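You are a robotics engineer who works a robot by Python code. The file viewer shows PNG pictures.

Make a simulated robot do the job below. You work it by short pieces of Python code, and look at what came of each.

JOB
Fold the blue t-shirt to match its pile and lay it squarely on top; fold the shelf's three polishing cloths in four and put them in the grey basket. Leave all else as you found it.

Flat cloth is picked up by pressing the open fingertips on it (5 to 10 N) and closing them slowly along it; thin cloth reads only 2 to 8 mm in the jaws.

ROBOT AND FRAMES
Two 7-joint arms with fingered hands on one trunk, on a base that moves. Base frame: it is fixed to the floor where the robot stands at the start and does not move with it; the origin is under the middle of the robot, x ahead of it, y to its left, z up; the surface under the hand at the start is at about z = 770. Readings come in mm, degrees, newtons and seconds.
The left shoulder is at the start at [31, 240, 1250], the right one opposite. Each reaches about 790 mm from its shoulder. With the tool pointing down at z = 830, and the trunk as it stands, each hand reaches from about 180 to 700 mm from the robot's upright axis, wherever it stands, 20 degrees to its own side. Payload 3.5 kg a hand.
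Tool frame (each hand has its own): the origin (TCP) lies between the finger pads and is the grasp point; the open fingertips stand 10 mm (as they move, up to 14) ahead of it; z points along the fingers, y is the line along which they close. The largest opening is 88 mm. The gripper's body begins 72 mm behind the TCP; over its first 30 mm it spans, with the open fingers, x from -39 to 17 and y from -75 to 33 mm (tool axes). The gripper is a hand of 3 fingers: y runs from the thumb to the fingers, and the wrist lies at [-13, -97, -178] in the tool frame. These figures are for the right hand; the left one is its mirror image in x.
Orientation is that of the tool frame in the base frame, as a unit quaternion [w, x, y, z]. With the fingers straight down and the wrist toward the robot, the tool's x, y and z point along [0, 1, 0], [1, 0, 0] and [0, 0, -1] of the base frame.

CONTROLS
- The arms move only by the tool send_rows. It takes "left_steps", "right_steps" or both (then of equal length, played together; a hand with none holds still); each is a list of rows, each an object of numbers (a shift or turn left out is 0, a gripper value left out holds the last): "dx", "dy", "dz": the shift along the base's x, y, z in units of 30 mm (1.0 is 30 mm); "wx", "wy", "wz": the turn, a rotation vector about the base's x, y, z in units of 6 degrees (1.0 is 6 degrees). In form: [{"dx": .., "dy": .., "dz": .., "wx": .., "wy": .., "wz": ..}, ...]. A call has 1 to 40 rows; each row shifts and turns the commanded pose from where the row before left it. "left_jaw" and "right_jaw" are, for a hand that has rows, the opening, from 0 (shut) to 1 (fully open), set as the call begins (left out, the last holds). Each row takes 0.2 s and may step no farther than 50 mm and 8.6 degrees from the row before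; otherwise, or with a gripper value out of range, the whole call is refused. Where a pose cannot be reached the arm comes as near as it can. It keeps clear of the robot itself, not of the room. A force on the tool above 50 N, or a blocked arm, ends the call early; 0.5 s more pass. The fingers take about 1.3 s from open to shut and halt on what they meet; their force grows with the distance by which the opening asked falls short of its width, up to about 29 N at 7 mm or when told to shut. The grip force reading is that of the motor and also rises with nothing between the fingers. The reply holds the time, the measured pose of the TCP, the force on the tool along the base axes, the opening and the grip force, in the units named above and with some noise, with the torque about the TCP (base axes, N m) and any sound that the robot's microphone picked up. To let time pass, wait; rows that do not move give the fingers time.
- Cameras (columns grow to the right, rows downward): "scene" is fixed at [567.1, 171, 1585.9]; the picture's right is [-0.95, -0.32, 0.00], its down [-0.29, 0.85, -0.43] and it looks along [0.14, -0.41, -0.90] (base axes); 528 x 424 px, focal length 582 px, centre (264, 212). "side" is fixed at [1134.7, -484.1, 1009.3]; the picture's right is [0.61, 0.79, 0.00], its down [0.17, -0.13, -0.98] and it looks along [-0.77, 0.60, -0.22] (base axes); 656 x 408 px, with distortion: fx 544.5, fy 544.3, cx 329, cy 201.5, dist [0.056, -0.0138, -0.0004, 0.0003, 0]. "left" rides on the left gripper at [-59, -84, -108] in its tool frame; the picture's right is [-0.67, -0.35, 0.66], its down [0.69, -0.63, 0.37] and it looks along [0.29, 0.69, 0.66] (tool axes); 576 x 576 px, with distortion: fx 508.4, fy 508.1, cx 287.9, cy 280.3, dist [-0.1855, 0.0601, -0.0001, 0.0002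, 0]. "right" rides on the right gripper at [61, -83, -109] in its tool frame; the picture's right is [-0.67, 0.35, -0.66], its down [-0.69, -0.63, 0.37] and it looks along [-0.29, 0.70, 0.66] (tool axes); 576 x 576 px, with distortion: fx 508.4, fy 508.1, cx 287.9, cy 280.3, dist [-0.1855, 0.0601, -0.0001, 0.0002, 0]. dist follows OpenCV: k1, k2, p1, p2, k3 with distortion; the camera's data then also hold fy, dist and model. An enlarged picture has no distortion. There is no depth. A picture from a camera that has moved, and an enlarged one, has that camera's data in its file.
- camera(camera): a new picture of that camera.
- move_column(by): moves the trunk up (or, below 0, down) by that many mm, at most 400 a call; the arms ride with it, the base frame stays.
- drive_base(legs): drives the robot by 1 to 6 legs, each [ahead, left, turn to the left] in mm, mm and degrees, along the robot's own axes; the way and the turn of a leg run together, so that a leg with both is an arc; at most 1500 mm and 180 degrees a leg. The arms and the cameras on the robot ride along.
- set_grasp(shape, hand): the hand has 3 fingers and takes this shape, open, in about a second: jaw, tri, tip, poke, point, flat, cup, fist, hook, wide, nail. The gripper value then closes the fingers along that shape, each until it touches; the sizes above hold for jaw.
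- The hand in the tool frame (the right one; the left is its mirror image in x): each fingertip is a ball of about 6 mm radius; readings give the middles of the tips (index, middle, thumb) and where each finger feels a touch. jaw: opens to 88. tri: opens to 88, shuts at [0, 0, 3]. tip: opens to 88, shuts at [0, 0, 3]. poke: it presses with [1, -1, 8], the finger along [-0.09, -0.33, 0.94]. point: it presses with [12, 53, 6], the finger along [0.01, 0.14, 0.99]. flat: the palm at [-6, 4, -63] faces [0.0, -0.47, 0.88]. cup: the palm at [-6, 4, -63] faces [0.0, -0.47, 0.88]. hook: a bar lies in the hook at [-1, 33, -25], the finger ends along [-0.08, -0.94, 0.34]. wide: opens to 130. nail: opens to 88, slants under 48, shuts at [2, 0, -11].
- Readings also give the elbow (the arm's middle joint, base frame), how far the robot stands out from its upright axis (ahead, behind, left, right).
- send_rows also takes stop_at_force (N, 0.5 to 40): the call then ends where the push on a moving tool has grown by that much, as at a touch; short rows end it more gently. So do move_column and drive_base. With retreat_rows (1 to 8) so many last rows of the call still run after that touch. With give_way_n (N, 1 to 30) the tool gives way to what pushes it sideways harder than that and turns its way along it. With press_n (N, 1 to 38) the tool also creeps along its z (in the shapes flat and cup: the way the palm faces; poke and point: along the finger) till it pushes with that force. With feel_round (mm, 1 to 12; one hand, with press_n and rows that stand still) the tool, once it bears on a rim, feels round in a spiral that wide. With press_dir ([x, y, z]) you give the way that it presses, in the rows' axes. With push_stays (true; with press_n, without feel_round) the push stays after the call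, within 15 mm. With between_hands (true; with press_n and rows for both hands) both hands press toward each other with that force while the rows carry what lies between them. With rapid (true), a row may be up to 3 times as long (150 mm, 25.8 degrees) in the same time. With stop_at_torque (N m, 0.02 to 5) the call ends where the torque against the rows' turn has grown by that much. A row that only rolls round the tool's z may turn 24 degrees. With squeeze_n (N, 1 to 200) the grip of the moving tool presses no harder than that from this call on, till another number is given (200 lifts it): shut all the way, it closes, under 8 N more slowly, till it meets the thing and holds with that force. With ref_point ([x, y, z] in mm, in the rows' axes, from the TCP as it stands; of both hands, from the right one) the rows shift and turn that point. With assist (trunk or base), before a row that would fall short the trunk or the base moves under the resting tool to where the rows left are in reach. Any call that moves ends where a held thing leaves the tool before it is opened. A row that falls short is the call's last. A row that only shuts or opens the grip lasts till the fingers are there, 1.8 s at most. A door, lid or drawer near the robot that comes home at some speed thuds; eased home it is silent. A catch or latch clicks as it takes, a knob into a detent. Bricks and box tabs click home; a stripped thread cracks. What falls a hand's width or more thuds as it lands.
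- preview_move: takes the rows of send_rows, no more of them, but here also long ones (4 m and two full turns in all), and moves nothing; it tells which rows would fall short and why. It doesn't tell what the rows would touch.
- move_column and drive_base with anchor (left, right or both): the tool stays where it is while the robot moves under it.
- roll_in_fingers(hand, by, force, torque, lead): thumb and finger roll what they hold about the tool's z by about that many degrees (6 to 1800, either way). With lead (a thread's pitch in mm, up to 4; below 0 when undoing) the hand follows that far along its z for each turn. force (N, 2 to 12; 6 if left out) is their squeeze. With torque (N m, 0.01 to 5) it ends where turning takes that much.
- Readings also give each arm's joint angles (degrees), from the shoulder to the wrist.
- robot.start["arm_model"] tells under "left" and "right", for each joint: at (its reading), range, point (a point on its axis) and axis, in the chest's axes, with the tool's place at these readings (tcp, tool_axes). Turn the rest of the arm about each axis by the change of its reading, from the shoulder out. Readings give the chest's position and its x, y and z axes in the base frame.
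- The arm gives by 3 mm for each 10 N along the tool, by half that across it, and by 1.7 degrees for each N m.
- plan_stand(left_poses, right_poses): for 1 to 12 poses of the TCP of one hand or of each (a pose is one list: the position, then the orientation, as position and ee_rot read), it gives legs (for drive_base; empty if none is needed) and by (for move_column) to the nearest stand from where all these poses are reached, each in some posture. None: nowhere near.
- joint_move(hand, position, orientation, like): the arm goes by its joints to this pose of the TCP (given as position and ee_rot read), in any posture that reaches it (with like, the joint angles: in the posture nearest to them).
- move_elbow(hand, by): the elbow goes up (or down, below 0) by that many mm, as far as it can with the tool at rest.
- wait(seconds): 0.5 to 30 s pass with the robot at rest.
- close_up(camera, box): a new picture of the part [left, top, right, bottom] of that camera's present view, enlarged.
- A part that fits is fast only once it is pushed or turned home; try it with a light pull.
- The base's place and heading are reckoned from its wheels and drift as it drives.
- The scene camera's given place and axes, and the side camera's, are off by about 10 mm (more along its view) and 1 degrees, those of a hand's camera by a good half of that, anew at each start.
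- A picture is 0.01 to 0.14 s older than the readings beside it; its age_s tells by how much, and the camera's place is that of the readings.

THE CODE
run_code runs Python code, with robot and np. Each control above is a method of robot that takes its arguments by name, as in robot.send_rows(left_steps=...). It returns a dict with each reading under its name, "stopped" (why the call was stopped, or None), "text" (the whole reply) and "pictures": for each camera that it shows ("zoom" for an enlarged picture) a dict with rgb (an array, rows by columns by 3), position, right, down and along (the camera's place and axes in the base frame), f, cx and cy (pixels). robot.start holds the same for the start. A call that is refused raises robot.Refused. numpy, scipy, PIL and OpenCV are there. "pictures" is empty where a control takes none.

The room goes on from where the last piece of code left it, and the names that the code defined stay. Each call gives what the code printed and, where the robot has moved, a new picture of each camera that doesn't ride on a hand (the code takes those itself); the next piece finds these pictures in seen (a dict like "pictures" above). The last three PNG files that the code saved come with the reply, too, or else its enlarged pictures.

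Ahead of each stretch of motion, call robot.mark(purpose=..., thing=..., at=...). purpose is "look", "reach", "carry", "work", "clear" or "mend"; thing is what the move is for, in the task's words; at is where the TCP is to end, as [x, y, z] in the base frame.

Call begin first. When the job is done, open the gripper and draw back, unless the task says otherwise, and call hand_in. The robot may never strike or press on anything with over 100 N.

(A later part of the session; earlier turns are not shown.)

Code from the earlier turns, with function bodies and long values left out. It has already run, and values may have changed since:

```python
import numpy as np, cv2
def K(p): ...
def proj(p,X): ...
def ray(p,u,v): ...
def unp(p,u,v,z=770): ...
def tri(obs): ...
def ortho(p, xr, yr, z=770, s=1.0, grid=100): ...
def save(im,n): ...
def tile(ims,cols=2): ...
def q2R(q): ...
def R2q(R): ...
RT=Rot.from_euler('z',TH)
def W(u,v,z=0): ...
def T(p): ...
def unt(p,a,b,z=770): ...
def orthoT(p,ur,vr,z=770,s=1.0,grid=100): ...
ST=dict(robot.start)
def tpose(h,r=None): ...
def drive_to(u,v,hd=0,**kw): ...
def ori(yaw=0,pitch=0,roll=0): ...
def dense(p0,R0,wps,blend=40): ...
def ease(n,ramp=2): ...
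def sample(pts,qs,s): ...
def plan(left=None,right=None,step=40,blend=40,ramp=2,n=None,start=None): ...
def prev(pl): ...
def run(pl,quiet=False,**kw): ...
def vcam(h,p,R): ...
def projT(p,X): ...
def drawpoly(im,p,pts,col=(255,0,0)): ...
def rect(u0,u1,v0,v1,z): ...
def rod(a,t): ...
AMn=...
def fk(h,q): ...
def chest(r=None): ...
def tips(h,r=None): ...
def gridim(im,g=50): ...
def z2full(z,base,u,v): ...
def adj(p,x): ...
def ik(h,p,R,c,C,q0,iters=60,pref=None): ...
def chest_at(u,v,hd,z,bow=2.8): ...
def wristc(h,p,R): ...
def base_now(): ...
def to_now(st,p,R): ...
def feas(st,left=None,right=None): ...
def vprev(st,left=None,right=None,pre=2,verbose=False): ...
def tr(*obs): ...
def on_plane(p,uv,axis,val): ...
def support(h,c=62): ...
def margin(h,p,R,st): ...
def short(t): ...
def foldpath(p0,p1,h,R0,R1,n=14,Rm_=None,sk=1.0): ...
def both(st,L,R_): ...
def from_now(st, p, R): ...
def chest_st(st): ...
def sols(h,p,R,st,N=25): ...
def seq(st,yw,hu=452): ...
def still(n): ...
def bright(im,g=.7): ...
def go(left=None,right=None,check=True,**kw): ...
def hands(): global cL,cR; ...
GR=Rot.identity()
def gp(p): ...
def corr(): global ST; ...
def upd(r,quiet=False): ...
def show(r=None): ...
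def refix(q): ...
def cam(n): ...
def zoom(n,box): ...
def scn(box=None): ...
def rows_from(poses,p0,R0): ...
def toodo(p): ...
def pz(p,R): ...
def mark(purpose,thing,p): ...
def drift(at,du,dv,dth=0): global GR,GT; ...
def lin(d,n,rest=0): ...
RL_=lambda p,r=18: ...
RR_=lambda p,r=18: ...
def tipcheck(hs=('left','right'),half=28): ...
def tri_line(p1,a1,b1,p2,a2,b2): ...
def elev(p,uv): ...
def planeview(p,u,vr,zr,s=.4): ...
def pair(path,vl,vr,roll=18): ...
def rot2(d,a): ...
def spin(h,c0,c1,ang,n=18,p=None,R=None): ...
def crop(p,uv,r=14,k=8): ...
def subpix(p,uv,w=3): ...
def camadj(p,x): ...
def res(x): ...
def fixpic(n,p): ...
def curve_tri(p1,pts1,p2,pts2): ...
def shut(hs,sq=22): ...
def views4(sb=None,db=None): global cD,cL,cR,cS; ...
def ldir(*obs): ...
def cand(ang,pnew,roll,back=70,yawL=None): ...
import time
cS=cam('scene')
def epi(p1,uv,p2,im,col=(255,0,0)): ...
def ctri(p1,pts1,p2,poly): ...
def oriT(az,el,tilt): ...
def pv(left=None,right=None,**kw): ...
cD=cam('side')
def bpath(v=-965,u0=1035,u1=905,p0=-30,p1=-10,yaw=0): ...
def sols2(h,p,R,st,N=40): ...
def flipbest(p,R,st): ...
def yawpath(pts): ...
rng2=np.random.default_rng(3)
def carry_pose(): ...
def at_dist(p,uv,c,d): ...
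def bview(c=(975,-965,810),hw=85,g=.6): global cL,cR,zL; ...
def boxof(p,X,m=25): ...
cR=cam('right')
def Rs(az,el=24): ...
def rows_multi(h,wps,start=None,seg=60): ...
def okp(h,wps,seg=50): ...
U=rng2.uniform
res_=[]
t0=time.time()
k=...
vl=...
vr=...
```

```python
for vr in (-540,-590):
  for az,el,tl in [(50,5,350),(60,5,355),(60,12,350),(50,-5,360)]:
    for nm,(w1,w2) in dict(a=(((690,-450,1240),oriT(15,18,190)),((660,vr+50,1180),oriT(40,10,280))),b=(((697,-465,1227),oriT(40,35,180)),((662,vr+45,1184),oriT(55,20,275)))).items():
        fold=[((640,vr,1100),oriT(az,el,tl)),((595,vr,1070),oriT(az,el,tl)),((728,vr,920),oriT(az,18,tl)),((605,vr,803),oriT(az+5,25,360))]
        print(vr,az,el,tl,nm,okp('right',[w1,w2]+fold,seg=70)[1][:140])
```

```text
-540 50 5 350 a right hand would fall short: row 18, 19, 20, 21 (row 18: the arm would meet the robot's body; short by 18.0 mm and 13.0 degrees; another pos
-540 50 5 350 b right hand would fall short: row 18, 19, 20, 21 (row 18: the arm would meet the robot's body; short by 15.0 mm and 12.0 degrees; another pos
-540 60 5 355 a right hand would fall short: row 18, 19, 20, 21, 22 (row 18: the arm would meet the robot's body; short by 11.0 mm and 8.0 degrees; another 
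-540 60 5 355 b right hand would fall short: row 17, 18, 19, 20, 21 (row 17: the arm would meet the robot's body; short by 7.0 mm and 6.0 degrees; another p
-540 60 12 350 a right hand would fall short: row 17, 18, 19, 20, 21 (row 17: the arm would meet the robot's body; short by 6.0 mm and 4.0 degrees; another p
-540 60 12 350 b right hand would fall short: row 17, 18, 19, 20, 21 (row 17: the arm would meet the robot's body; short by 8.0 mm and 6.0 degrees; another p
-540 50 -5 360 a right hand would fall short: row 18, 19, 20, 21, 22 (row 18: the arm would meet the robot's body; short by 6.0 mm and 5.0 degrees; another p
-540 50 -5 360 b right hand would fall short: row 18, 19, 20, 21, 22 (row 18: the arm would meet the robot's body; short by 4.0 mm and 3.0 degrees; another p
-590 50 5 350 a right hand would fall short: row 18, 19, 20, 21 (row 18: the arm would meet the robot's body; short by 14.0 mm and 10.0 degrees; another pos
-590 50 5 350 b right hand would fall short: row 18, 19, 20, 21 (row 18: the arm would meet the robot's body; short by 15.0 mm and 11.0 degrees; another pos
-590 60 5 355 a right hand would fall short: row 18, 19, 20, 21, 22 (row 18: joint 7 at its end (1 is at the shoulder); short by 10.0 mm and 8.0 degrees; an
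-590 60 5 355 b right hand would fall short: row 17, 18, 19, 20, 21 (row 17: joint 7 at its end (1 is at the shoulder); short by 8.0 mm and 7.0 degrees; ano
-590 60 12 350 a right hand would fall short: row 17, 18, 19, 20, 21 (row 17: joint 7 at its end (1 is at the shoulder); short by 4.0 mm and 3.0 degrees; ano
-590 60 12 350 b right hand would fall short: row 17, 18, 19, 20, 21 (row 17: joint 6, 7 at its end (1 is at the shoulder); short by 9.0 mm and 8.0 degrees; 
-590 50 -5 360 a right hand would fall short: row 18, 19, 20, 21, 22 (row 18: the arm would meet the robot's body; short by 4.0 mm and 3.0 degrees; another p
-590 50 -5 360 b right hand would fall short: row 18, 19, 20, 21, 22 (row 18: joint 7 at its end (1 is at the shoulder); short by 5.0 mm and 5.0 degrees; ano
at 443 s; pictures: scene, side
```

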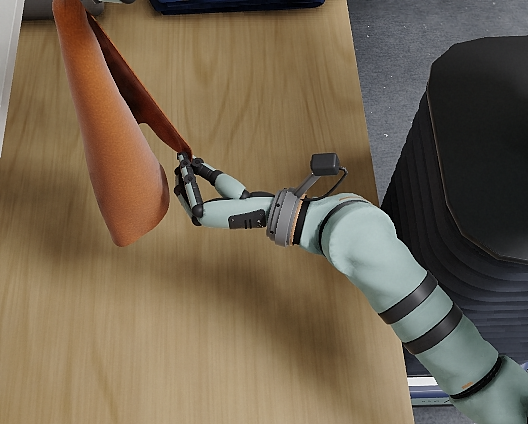

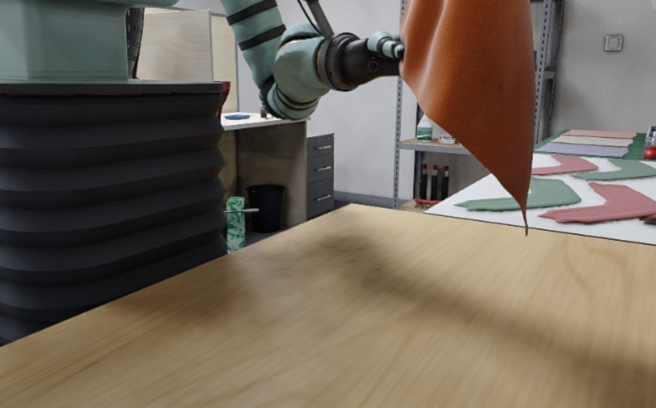

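```python
def dists(pl):
    M=(GR.inv()*RT).inv(); P={}
    for h in('left','right'):
        d=np.array([[r.get('dx',0),r.get('dy',0),r.get('dz',0)] for r in pl[h+'_steps']])*30; P[h]=tpose(h)[0]+np.cumsum(M.apply(d),0)
    return np.linalg.norm(P['left']-P['right'],axis=1).round(),P
vl,vr=-330,-592
Ls=[((655,-345,1060),ori(48,0,-52)),((615,vl,1095),ori(0,-5,-20))]
Rs_=[((697,-465,1227),oriT(40,45,180)),((662,-545,1184),oriT(62,40,275)),((615,vr,1095),oriT(71,25,350))]
pl=pv(left=Ls,right=Rs_,step=44,ramp=2,blend=25)
if pl: print(dists(pl)[0])
```

```text
30 rows: every row is in reach
[248. 243. 236. 230. 225. 220. 216. 213. 211. 211. 211. 213. 214. 216.
 218. 221. 224. 228. 232. 234. 235. 236. 237. 240. 243. 247. 251. 256.
 260. 262.]
at 443 s; pictures: scene, side
```

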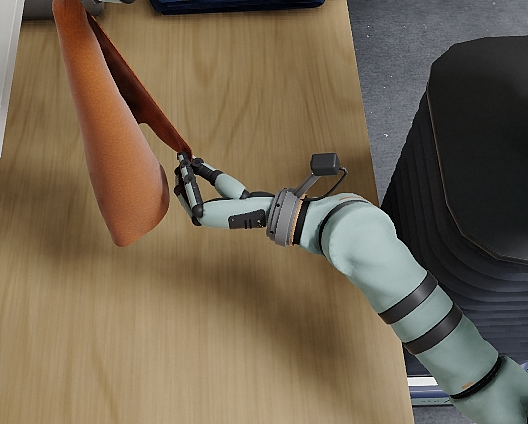

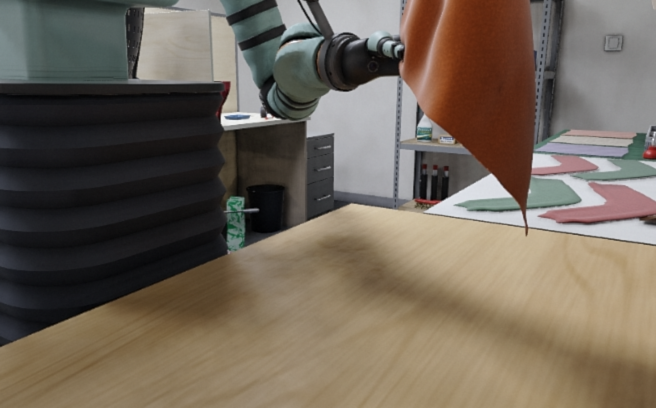

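```python
mark('work','orange polishing cloth',(615,vr,1095))
run({k:v+still(3) for k,v in pl.items()})
time.sleep(3)
views4(); print(np.round(ST['right_fingertips'],1))
```

```text
t 450.3 stopped: None
  left p [ 615.  -330.7 1095.1] ypr [  0.2  -4.9 -20. ] F [ 1.  -3.2  0.1] w 0.0 gf 24.8 elb [ 445.  -46. 1065.] q [39, 32, -28, 135, 164, 127, -156]
  right p [ 615.2 -592.1 1094.2] ypr [-86.5  63.1  20.1] F [-3.8 -0.6  1.5] w 0.0 gf 11.3 elb [ 360. -907. 1316.] q [75, 86, -76, 126, 111, -57, 171]
  base [ 201. -398.] -1.8 chest [ 185. -400. 1254.] trav [-330.0, 125.0]
  >> stops so far: 1
[[ 6.7 -3.9  1. ]
 [-9.   1.2  4.5]
 [ 0.6  4.6 -0.5]]
at 452 s; pictures: scene, side, h.png
```

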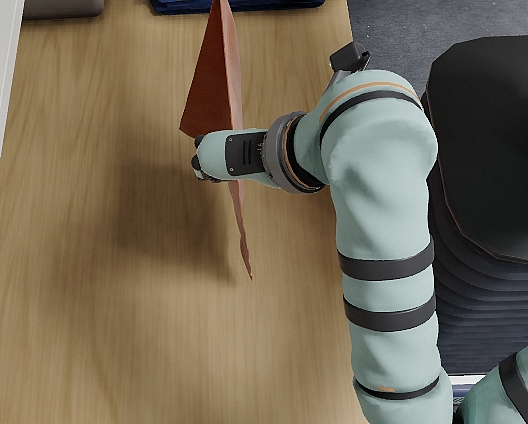

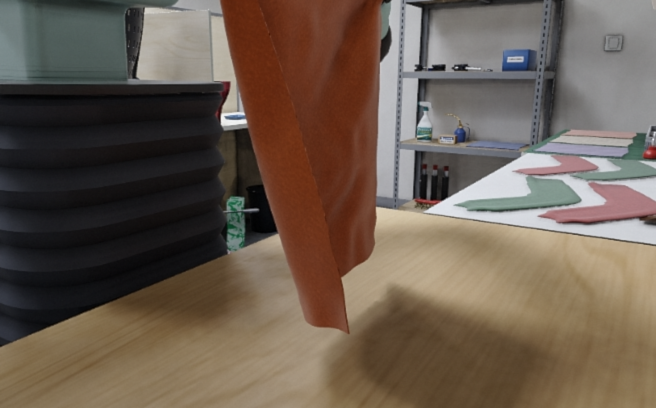

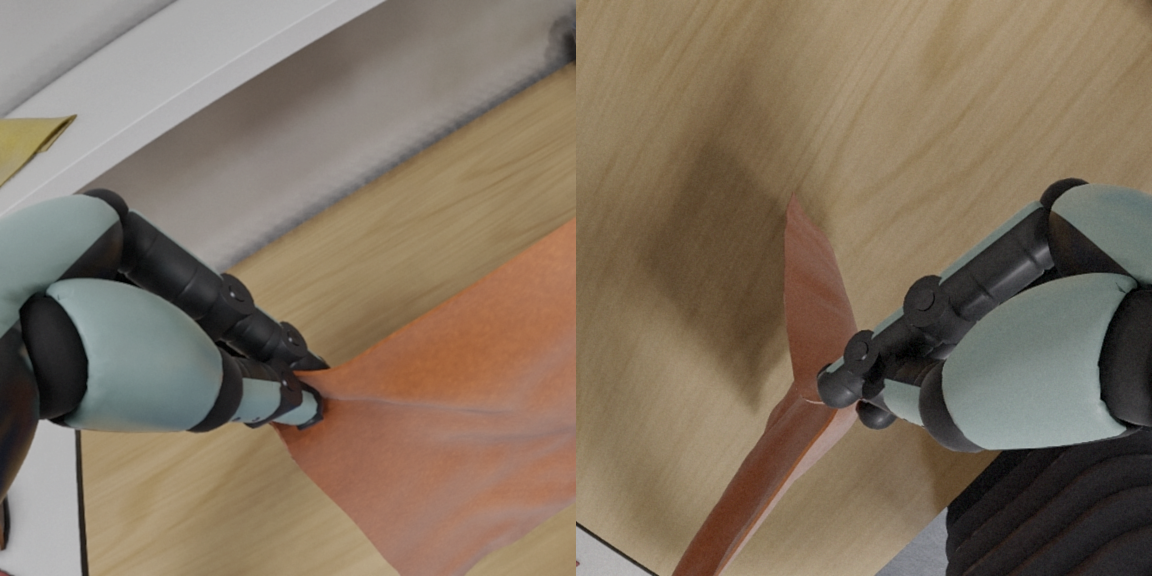

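```python
zR=zoom('right',[170,320,340,490]); zR2=zoom('right',[60,170,460,570]); zD=zoom('side',[190,0,420,345]); zS=zoom('scene',[150,0,300,150])
save(bright(tile([gridim(zR['rgb']),gridim(zR2['rgb'])]),.6),'a.png'); save(bright(tile([zD['rgb'],zS['rgb']]),.6),'b.png')
print(tr((cS,180,129),(cD,349,333),(cR,217,195)),tr((cS,180,129),(cR,217,195)),T(cR['position']))
print(on_plane(cS,(252,280),2,810))
```

```text
(array([ 700. , -554.5,  832.4]), array([1.2, 1.5, 1.5])) (array([ 700.2, -553.6,  834.9]), array([0.6, 0.6])) [ 640.68324826 -660.77899105 1215.14370369]
[ 600.19206352 -306.28814161  810.        ]
at 452 s; pictures: a.png, b.png
```

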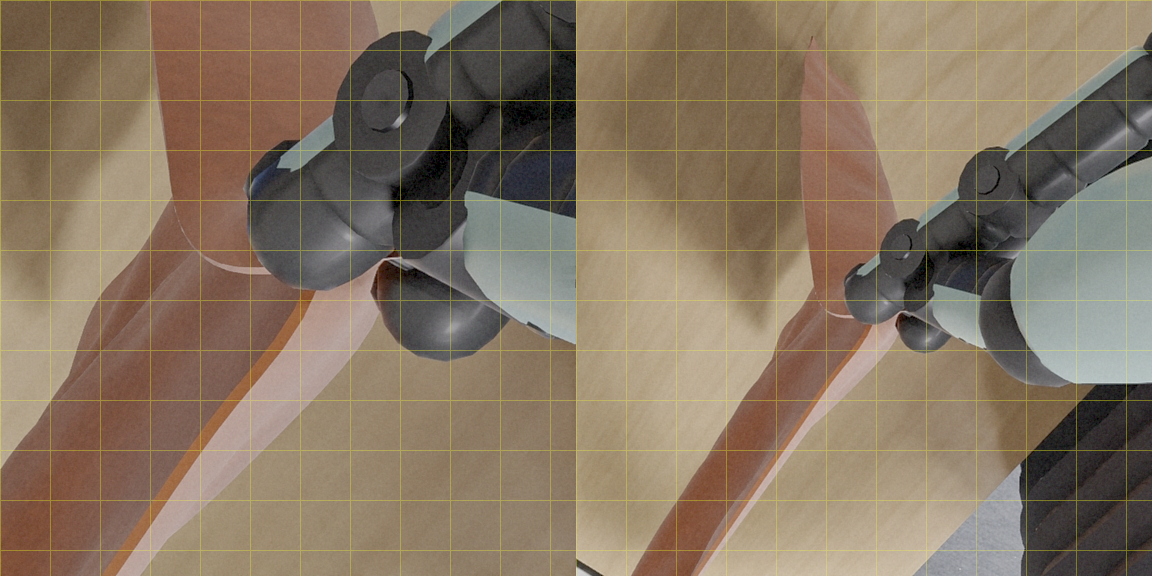

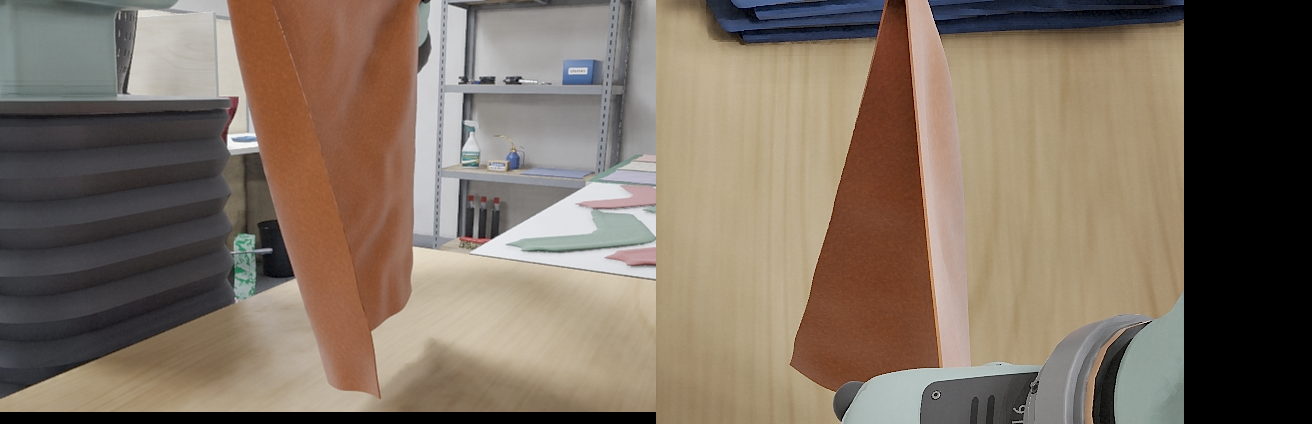

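```python
for du in (80,140):
  for az,el,tl in [(45,25,365),(30,25,365),(45,25,385),(30,25,385),(15,25,365),(45,10,400),(60,25,400)]:
    P=[((615+du,vr,1090),oriT(az,el,tl)),((728+du-30,vr,920),oriT(az,el,tl)),((590+du,vr,803),oriT(max(az,45),25,360))]
    print(du,az,el,tl,okp('right',P,seg=45)[1][:150])
  print('left',okp('left',[((615+du,vl,1090),ori(0,-5,-20)),((728+du-30,vl,920),ori(0,-10,-18)),((590+du,vl,800),ori(0,-32,-15))])[1][:200])
```

```text
80 45 25 365 every row is in reach
80 30 25 365 right hand would fall short: row 4, 5, 6 (row 4: joint 3, 7 at its end (1 is at the shoulder); short by 11.0 mm and 8.0 degrees; another posture of th
80 45 25 385 every row is in reach
80 30 25 385 every row is in reach
80 15 25 365 right hand would fall short: row 3, 4, 5, 6, 7, 8 (row 3: joint 3, 7 at its end (1 is at the shoulder); short by 8.0 mm and 7.0 degrees; another postu
80 45 10 400 every row is in reach
80 60 25 400 right hand would fall short: row 7 (row 7: joint 5, 7 at its end (1 is at the shoulder); short by 12.0 mm and 5.0 degrees; another posture of the arm 
left left hand would fall short: row 5 (row 5: joint 5, 7 at its end (1 is at the shoulder); short by 25.0 mm and 1.0 degrees; another posture of the arm reaches the last pose; with assist the robot looks 
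140 45 25 365 every row is in reach
140 30 25 365 every row is in reach
140 45 25 385 every row is in reach
140 30 25 385 right hand would fall short: row 8 (row 8: joint 5, 7 at its end (1 is at the shoulder); short by 9.0 mm and 4.0 degrees; another posture of the arm r
140 15 25 365 right hand would fall short: row 4, 5, 6, 7, 8 (row 4: joint 3, 7 at its end (1 is at the shoulder); short by 15.0 mm and 8.0 degrees; another posture
140 45 10 400 every row is in reach
140 60 25 400 right hand would fall short: row 6, 7 (row 6: joint 5, 7 at its end (1 is at the shoulder); short by 4.0 mm and 2.0 degrees; another posture of the ar
left left hand would fall short: row 3, 6 (row 3: joint 5, 7 at its end (1 is at the shoulder); short by 34.0 mm and 1.0 degrees; another posture of the arm reaches the last pose; with assist the robot loo
at 452 s; pictures: scene, side
```

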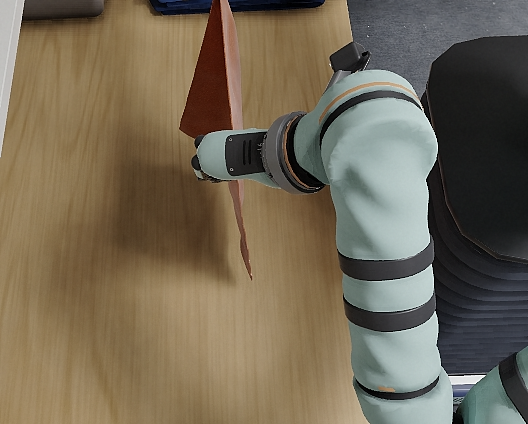

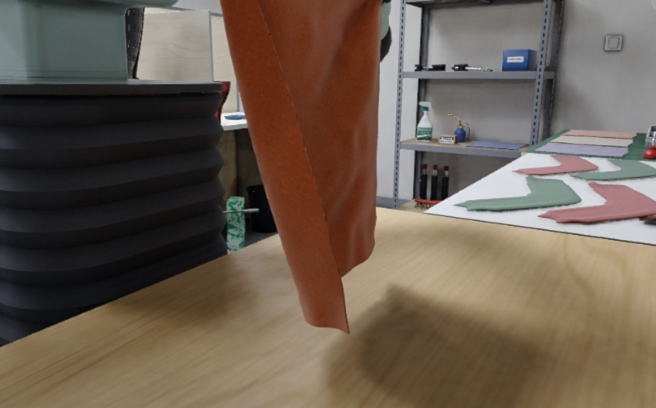

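```python
for du in (25,50):
  for az,el,tl in [(45,10,400),(35,10,400),(45,0,410),(45,10,415),(40,20,390)]:
    P=[((615+du,vr,1090),oriT(az,el,tl)),((605+du,vr,1055),oriT(az,el,tl)),((735+du,vr,920),oriT(az,18,tl-10)),((610+du,vr,803),oriT(50,25,362))]
    print(du,az,el,tl,okp('right',P,seg=45)[1][:150])
  for yw,pi,ro in [(0,-5,-20),(0,-25,-20),(-15,-15,-25),(15,-15,-25),(0,-15,-40)]:
    print('left',du,yw,pi,ro,okp('left',[((615+du,vl,1090),ori(yw,pi,ro)),((605+du,vl,1055),ori(yw,pi,ro)),((735+du,vl,920),ori(yw,pi,ro)),((610+du,vl,800),ori(0,-32,-15))],seg=35)[1][:150])
```

```text
25 45 10 400 every row is in reach
25 35 10 400 every row is in reach
25 45 0 410 every row is in reach
25 45 10 415 every row is in reach
25 40 20 390 every row is in reach
left 25 0 -5 -20 left hand would fall short: row 7 (row 7: joint 5, 7 at its end (1 is at the shoulder); short by 34.0 mm and 1.0 degrees; another posture of the arm r
left 25 0 -25 -20 every row is in reach
left 25 -15 -15 -25 left hand would fall short: row 2, 3, 4, 6, 7, 8, 9 (row 2: joint 5, 7 at its end (1 is at the shoulder); short by 6.0 mm and 5.0 degrees; another pos
left 25 15 -15 -25 every row is in reach
left 25 0 -15 -40 left hand would fall short: row 3, 4, 5, 6, 7, 8, 9, 10 (row 3: joint 5, 7 at its end (1 is at the shoulder); short by 6.0 mm and 5.0 degrees; another
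50 45 10 400 every row is in reach
50 35 10 400 every row is in reach
50 45 0 410 every row is in reach
50 45 10 415 right hand would fall short: row 10 (row 10: joint 5, 7 at its end (1 is at the shoulder); short by 5.0 mm and 6.0 degrees; another posture of the arm
50 40 20 390 every row is in reach
left 50 0 -5 -20 left hand would fall short: row 6, 7 (row 6: joint 5, 7 at its end (1 is at the shoulder); short by 13.0 mm and 1.0 degrees; another posture of the ar
left 50 0 -25 -20 every row is in reach
left 50 -15 -15 -25 left hand would fall short: row 2, 3, 4, 6, 7, 8, 9 (row 2: joint 5, 7 at its end (1 is at the shoulder); short by 13.0 mm and 5.0 degrees; another po
left 50 15 -15 -25 every row is in reach
left 50 0 -15 -40 left hand would fall short: row 3, 4, 5, 6, 7, 8, 9 (row 3: joint 5, 7 at its end (1 is at the shoulder); short by 15.0 mm and 7.0 degrees; another po
at 452 s; pictures: scene, side
```

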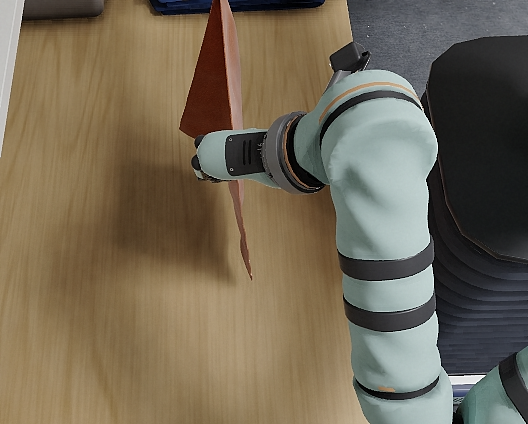

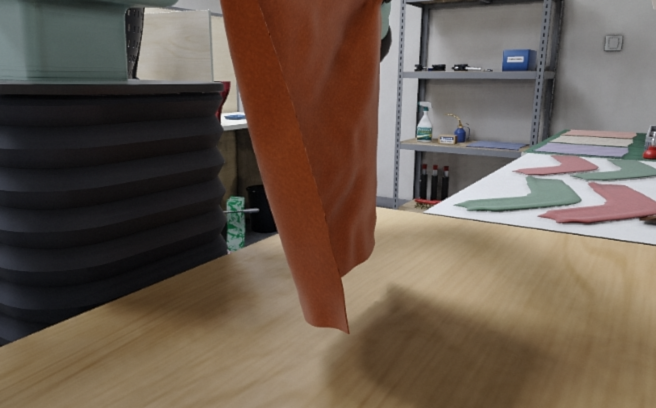

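```python
vl,vr=-328,-594
pl=pv(left=[((640,vl,1090),ori(6,-20,-20))],right=[((640,vr,1090),oriT(42,10,410))],step=36,ramp=2)
if pl:
    mark('work','orange polishing cloth',(640,vr,1090))
    run({k:v+still(3) for k,v in pl.items()})
time.sleep(3)
views4(); print(np.round(ST['right_fingertips'],1))
```

```text
14 rows: every row is in reach
t 455.6 stopped: None
  left p [ 640.  -327.7 1089.7] ypr [  5.7 -20.  -19.8] F [ 0.6 -2.8 -0.6] w 0.0 gf 25.2 elb [ 418.  -51. 1038.] q [33, 30, -33, 137, 148, 115, -152]
  right p [ 639.  -594.2 1090.2] ypr [140.5  39.2 -76.8] F [-4.8 -2.5  1.2] w 0.0 gf 11.7 elb [ 349. -914. 1299.] q [69, 87, -82, 118, 160, -34, 173]
  base [ 201. -398.] -1.8 chest [ 185. -400. 1254.] trav [-330.0, 125.0]
  >> stops so far: 1
[[ 6.7 -3.9  1. ]
 [-9.   1.2  4.5]
 [ 0.1  7.  -0.1]]
at 457 s; pictures: scene, side, h.png
```

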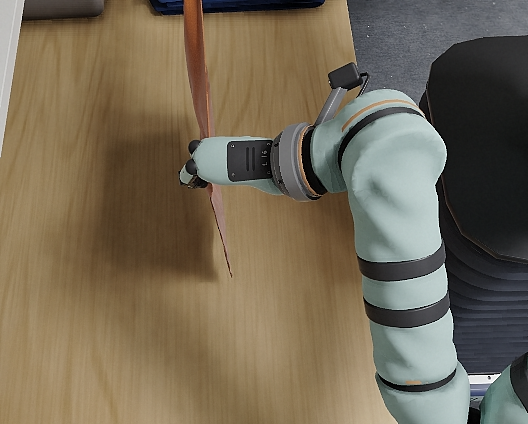

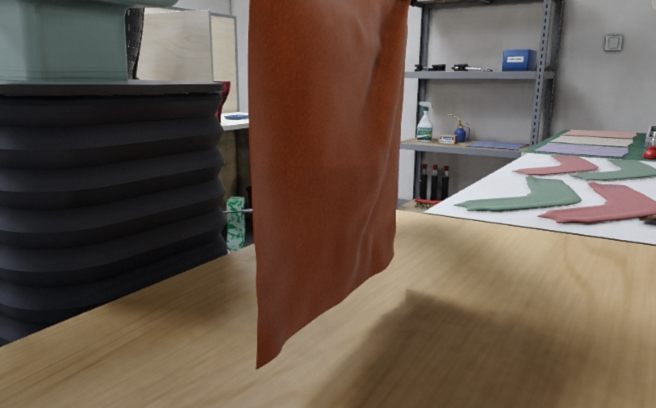

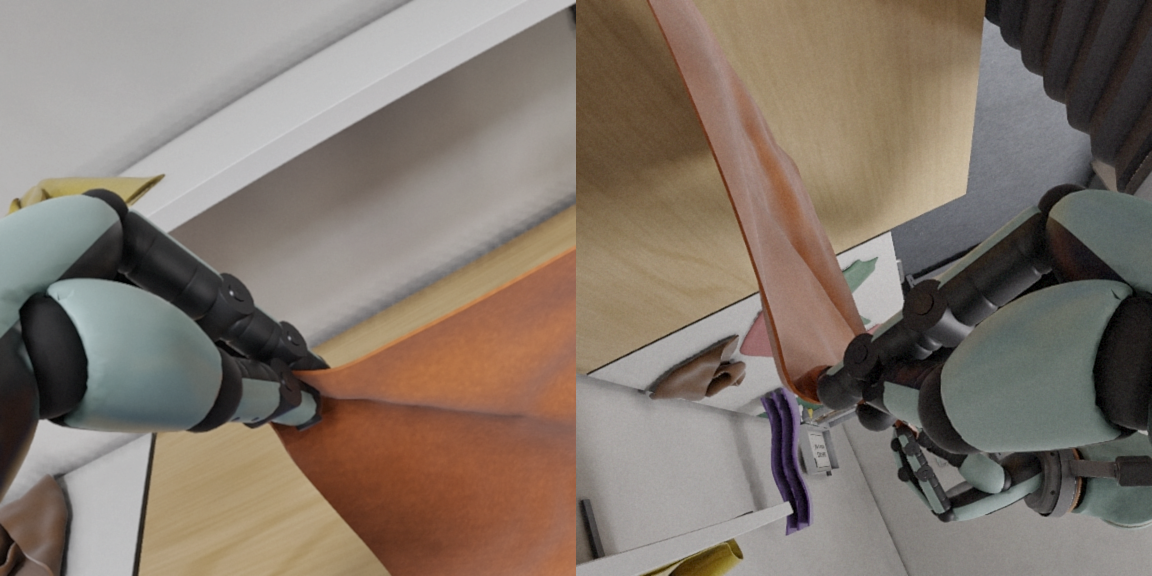

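```python
path=[(630,1066),(633,1047),(665,1018),(720,966),(770,920)]
LL=[((u,vl,z),ori(6,-22,-18)) for u,z in path]; RRp=[((u,vr,z),oriT(44,10+2*i,408-2*i)) for i,(u,z) in enumerate(path)]
print((np.array(RRp[-1][0])+RRp[-1][1].apply([[-13,-97,-178],[61,-83,-109]])).round())
foldL=[((720,vl,900),ori(4,-26,-16)),((640,vl,800),ori(0,-32,-15))]; foldR=[((720,vr,900),oriT(48,22,385)),((640,vr,803),oriT(52,25,362))]
pv(left=LL+foldL,right=RRp+foldR,step=30,blend=12)
pl=pv(left=LL,right=RRp,step=24,ramp=2,blend=12)
if pl:
    mark('work','orange polishing cloth',(770,vl,920))
    run({k:v+still(1) for k,v in pl.items()})
time.sleep(1)
views4()
```

```text
[[ 703. -732. 1054.]
 [ 770. -733.  977.]]
18 rows: every row is in reach
12 rows: every row is in reach
t 459.7 stopped: None
  left p [ 769.2 -327.5  920.2] ypr [  6.1 -21.9 -18.1] F [ 0.4 -1.4 -0.1] w 0.0 gf 25.8 elb [ 394.  -89. 1005.] q [28, 20, -34, 94, 157, 61, -133]
  right p [ 770.1 -594.2  920.2] ypr [153.9  46.6 -63.5] F [-2.7 -1.9  3. ] w 0.0 gf 25.1 elb [ 463. -821. 1193.] q [65, 52, -86, 68, 158, -48, 164]
  base [ 201. -398.] -1.8 chest [ 186. -400. 1254.] trav [-330.0, 125.0]
  >> stops so far: 1
at 461 s; pictures: scene, side, h.png
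```

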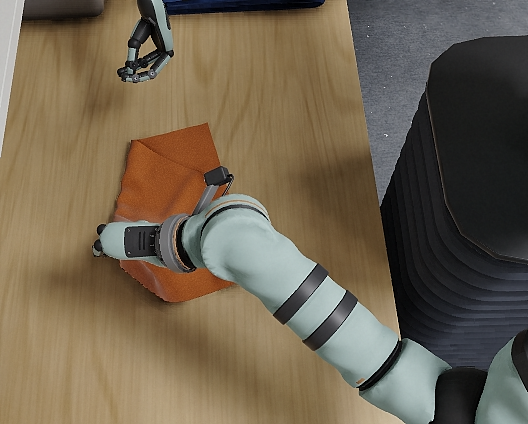

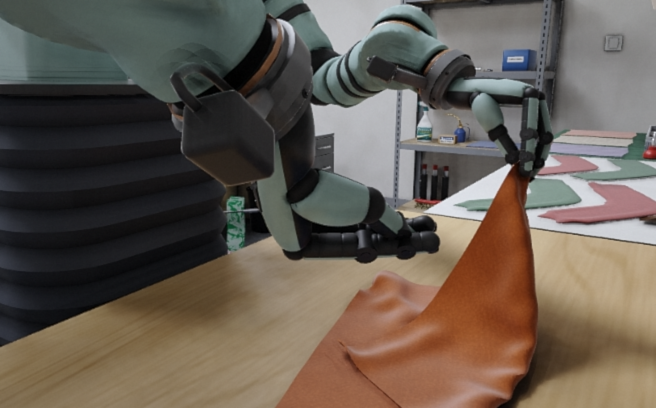

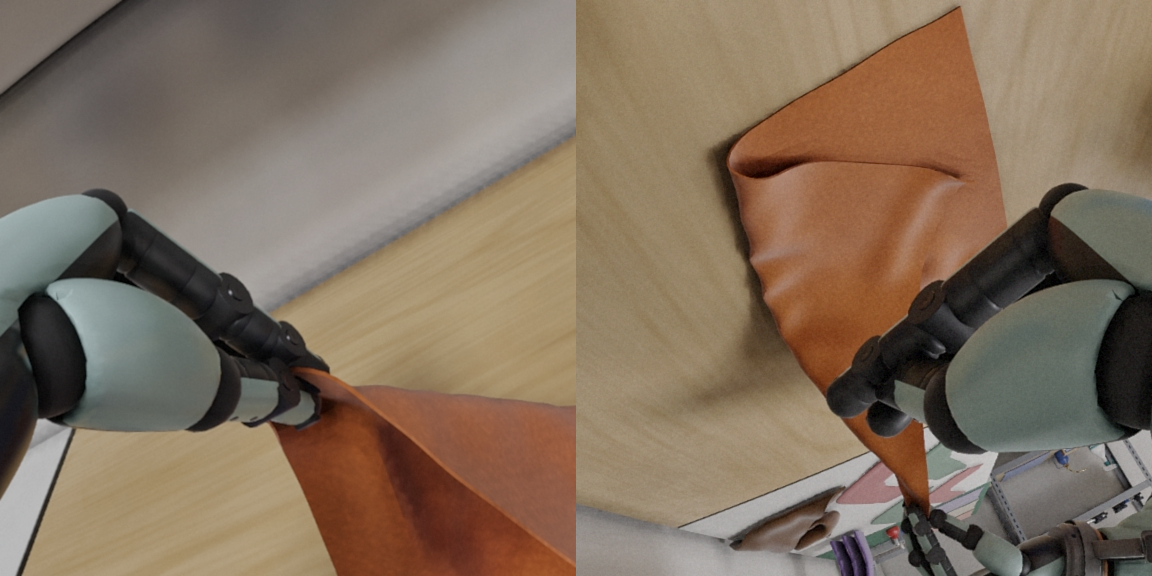

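```python
zS=zoom('scene',[90,100,260,310]); zR=zoom('right',[130,0,460,330]); zD=zoom('side',[270,160,560,408])
save(bright(tile([gridim(zS['rgb']),gridim(zR['rgb'])]),.6),'a.png'); save(bright(gridim(zD['rgb']),.6),'b.png')
save(bright(tile([orthoT(cS,(580,830),(-650,-270),z=776,s=.6,grid=50),orthoT(cR,(580,830),(-650,-270),z=776,s=.6,grid=50)]),.7),'c.png')
```

```text
at 463 s; pictures: a.png, b.png, c.png
```

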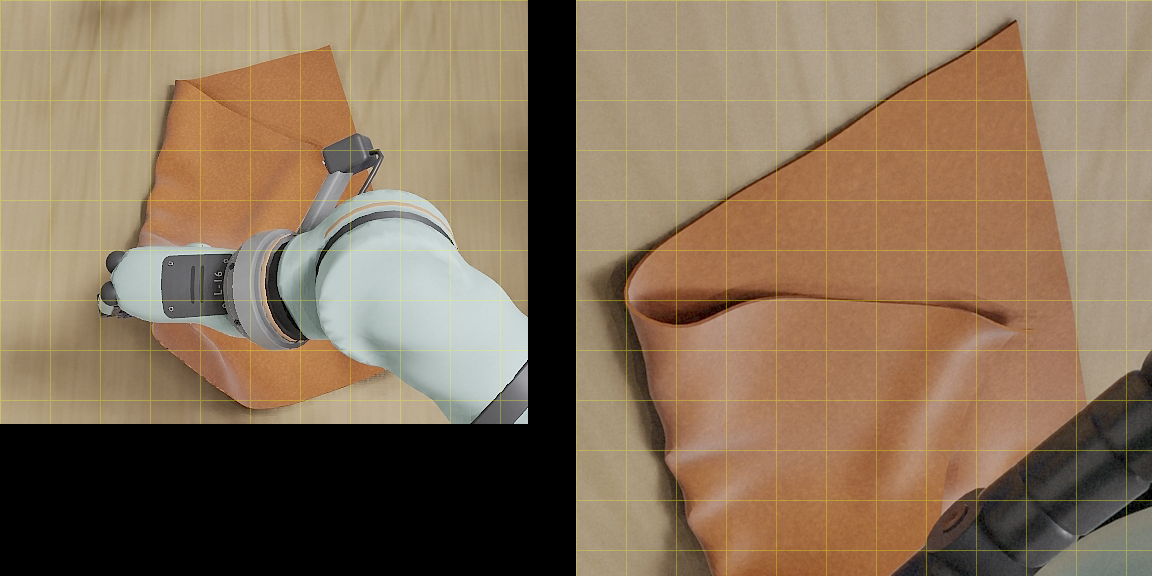

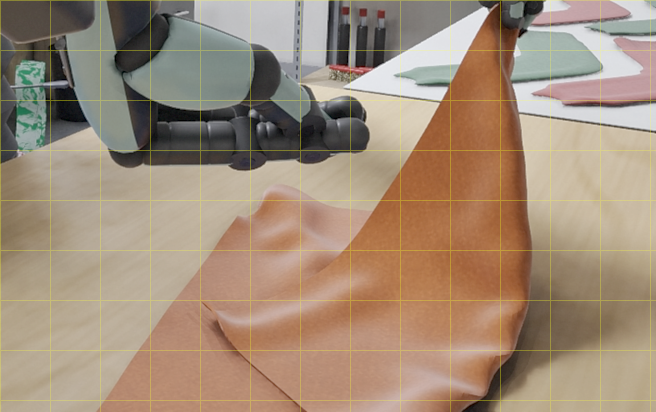

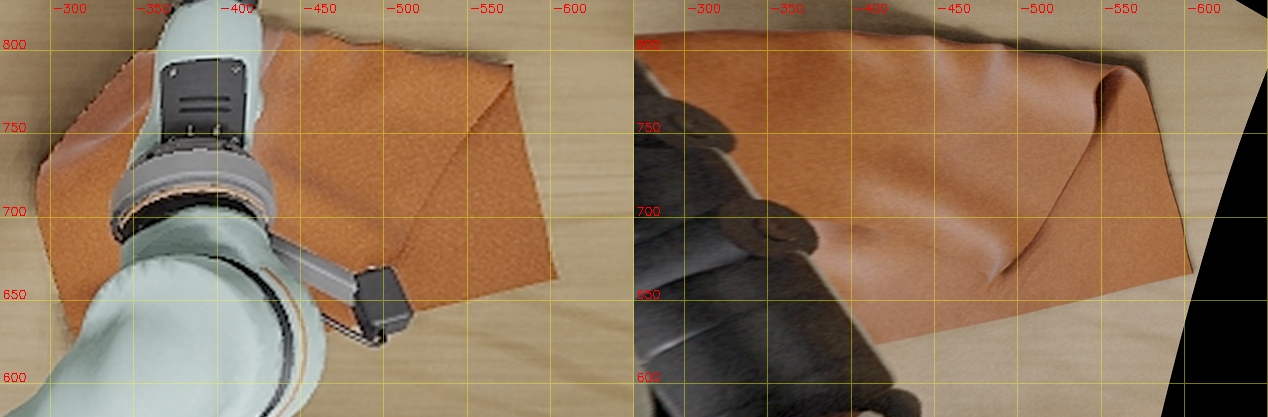

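```python
zR=zoom('right',[300,120,440,290]); zD=zoom('side',[310,290,430,390]); zS=zoom('scene',[150,135,230,205])
save(bright(tile([gridim(zR['rgb']),gridim(zD['rgb'])]),.75),'a.png'); save(bright(gridim(zS['rgb']),.75),'b.png'); print(T(cR['position']))
```

```text
[ 770.35887432 -727.7611857   970.10940768]
at 465 s; pictures: a.png, b.png
```

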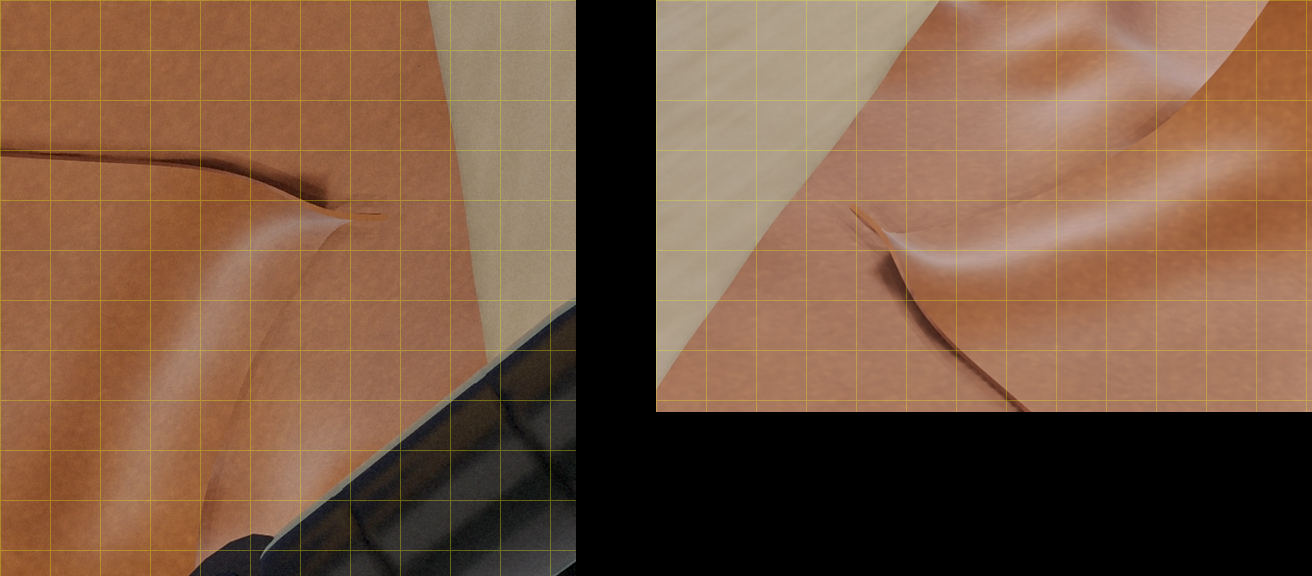

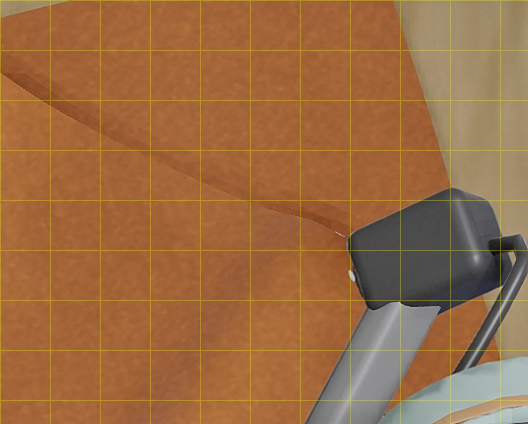

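```python
_=ctri(zR,[(20,157),(120,163),(200,169),(250,181),(290,199),(330,213)],zS,[(0,72),(100,135),(180,172),(250,202),(300,215),(345,236),(380,255)])
print('tip',on_plane(zR,(381,214),2,777).round(),'top edge',[on_plane(zR,q,2,780).round() for q in [(340,228),(300,285),(250,370),(215,470),(205,530)]])
print('ridge crest',[on_plane(zR,q,2,788).round() for q in [(280,225),(230,290),(180,380),(140,460)]])
print('lower corners',unt(cS,208,123,773).round(),unt(cR,384,7,773).round(),'near edge',on_plane(zR,(428,0),2,773).round(),on_plane(zR,(488,360),2,773).round(),'left side',unt(cS,168,303,775).round(),unt(cS,234,286,773).round(), 'left corner',unt(cD,360,290,773).round())
```

```text
(20, 157) [ 722.4 -530.6  776.6] 0.1 [153. 159.]
(120, 163) [ 705.4 -520.9  776.6] 0.1 [215. 187.]
(200, 169) [ 691.2 -513.3  777.6] 0.1 [267. 207.]
(250, 181) [ 683.1 -508.9  780.5] 0.1 [296. 214.]
(290, 199) [ 676.7 -503.8  783.3] 0.0 [319. 224.]
(330, 213) [ 669.7 -498.5  785.3] 0.0 [345. 236.]
tip [ 654. -482.  777.] top edge [array([ 665., -487.,  780.]), array([ 673., -475.,  780.]), array([ 684., -454.,  780.]), array([ 692., -424.,  780.]), array([ 696., -401.,  780.])]
ridge crest [array([ 681., -504.,  788.]), array([ 691., -492.,  788.]), array([ 702., -471.,  788.]), array([ 712., -451.,  788.])]
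lower corners [ 662. -605.  773.] [ 665. -603.  773.] near edge [ 646. -527.  773.] [ 621. -412.  773.] left side [ 726. -290.  775.] [ 628. -311.  773.] left corner [ 604. -347.  773.]
at 465 s; pictures: none, as the robot has not moved
```

```python
g=np.array([688,-490,784.5])
for yw in (-30,-20,-10):
    Rg=ori(yw,0,6)
    for mid in [((740,-600,900),oriT(45,40,330)),((720,-590,900),oriT(60,50,340))]:
        P=[mid,((700,-540,860),ori(-60,10,12)),(g+[0,-3,35],Rg),(g,Rg),(g+[0,-30,50],ori(-15,-5,10)),((690,-585,805),ori(10,-20,15))]
        print(yw,okp('right',P,seg=45)[1][:220])
```

```text
-30 right hand would fall short: row 8, 9, 10 (row 8: joint 3, 7 at its end (1 is at the shoulder); short by 4.0 mm and 7.0 degrees; another posture of the arm reaches the last pose; with assist the robot looks for a place f
-30 right hand would fall short: row 11, 14 (row 11: joint 3, 7 at its end (1 is at the shoulder); short by 7.0 mm and 4.0 degrees; another posture of the arm reaches the last pose; with assist the robot looks for a place fr
-20 right hand would fall short: row 8, 9 (row 8: joint 3, 7 at its end (1 is at the shoulder); short by 5.0 mm and 8.0 degrees; another posture of the arm reaches the last pose; with assist the robot looks for a place from 
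-20 right hand would fall short: row 11, 14 (row 11: joint 3, 7 at its end (1 is at the shoulder); short by 9.0 mm and 5.0 degrees; another posture of the arm reaches the last pose; with assist the robot looks for a place fr
-10 right hand would fall short: row 8, 9 (row 8: joint 3, 7 at its end (1 is at the shoulder); short by 5.0 mm and 8.0 degrees; another posture of the arm reaches the last pose; with assist the robot looks for a place from 
-10 right hand would fall short: row 11, 14 (row 11: joint 3, 7 at its end (1 is at the shoulder); short by 7.0 mm and 4.0 degrees; another posture of the arm reaches the last pose; with assist the robot looks for a place fr
at 467 s; pictures: scene, side
```

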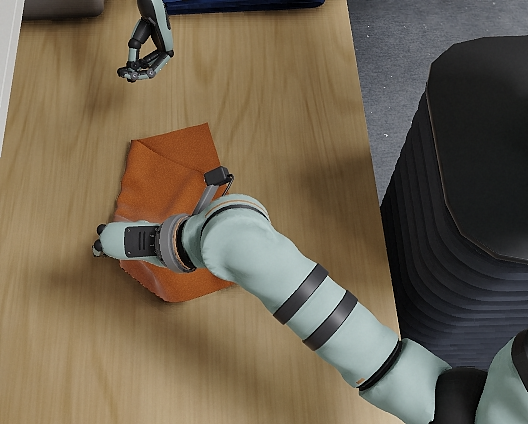

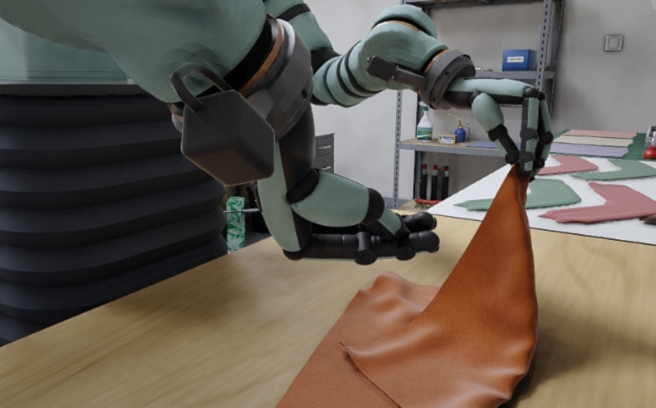

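```python
import inspect
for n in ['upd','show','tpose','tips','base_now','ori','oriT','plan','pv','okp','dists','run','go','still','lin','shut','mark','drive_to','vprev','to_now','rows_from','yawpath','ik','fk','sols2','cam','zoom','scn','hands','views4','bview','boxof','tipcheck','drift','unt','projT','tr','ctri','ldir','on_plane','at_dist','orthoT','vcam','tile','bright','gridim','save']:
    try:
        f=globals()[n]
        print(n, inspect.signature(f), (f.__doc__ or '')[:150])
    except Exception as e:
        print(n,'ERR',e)
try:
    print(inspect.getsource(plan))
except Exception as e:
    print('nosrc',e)
show()
```

```text
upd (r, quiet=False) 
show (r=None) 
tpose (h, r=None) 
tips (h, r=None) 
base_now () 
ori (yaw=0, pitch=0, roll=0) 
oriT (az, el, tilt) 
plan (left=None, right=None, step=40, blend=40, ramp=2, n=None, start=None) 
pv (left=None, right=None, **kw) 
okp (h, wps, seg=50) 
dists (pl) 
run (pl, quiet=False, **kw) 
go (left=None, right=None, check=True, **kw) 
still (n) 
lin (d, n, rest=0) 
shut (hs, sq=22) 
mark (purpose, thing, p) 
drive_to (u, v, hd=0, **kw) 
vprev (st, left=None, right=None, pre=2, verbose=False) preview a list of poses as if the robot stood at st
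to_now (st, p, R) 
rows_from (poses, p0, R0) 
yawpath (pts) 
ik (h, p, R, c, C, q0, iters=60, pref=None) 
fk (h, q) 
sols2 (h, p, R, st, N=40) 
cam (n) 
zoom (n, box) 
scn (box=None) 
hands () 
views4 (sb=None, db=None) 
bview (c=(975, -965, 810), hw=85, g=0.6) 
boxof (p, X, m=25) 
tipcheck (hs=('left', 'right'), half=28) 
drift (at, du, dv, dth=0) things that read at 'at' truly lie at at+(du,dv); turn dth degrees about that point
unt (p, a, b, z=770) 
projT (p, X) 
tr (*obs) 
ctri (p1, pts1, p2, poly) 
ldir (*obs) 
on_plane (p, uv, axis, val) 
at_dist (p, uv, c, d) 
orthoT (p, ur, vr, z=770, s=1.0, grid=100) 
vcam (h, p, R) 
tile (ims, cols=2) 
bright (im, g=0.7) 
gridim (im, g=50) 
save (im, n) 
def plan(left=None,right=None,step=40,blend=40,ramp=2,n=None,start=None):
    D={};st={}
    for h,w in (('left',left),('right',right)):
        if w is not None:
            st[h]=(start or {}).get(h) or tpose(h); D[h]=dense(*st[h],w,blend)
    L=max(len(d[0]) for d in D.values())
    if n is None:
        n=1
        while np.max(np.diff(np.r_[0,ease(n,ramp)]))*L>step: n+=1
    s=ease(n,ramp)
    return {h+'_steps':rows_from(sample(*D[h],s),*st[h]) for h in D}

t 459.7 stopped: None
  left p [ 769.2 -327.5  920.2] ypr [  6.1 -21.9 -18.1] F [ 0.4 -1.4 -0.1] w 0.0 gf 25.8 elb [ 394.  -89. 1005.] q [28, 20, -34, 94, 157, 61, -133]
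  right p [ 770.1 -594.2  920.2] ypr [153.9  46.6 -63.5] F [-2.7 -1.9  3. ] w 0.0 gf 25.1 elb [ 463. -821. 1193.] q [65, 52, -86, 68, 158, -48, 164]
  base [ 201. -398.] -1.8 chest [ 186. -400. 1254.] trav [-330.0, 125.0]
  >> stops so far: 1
at 467 s; pictures: none, as the robot has not moved
```

```python
views4()
```

```text
at 469 s; pictures: h.png
```

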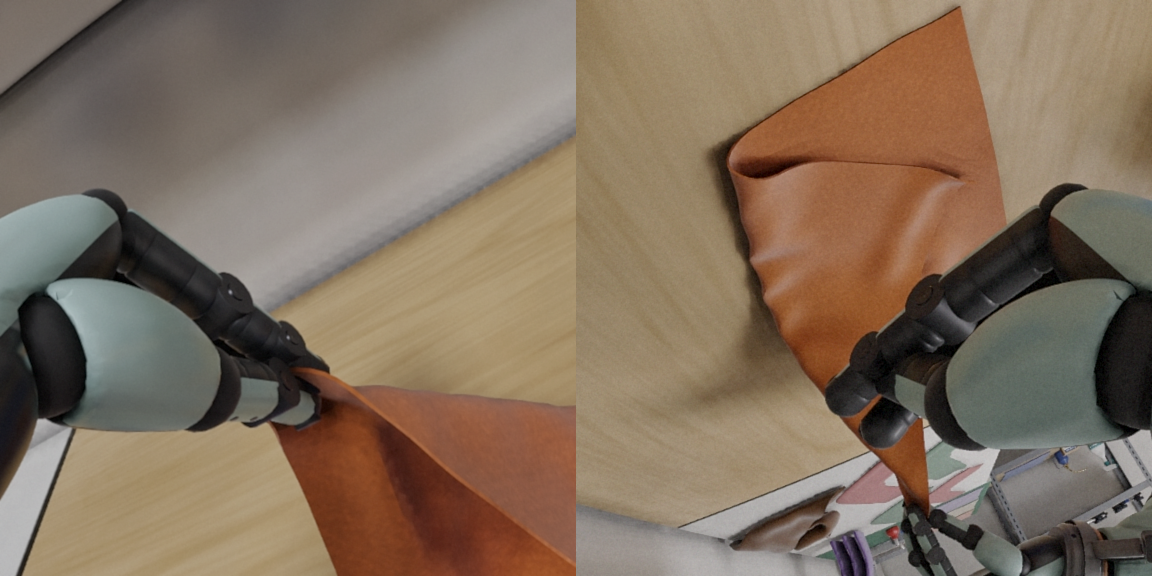

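```python
print(AMn['right']['rg'])
save(tile([cS['rgb'],cD['rgb']]),'a.png')
o=orthoT(cS,(450,950),(-750,-150),775,1.5,50); save(o,'b.png')
```

```text
[[ -66.  170.]
 [ -23.  147.]
 [-147.  147.]
 [   2.  144.]
 [-164.  164.]
 [-164.  164.]
 [-172.  172.]]
at 469 s; pictures: a.png, b.png
```

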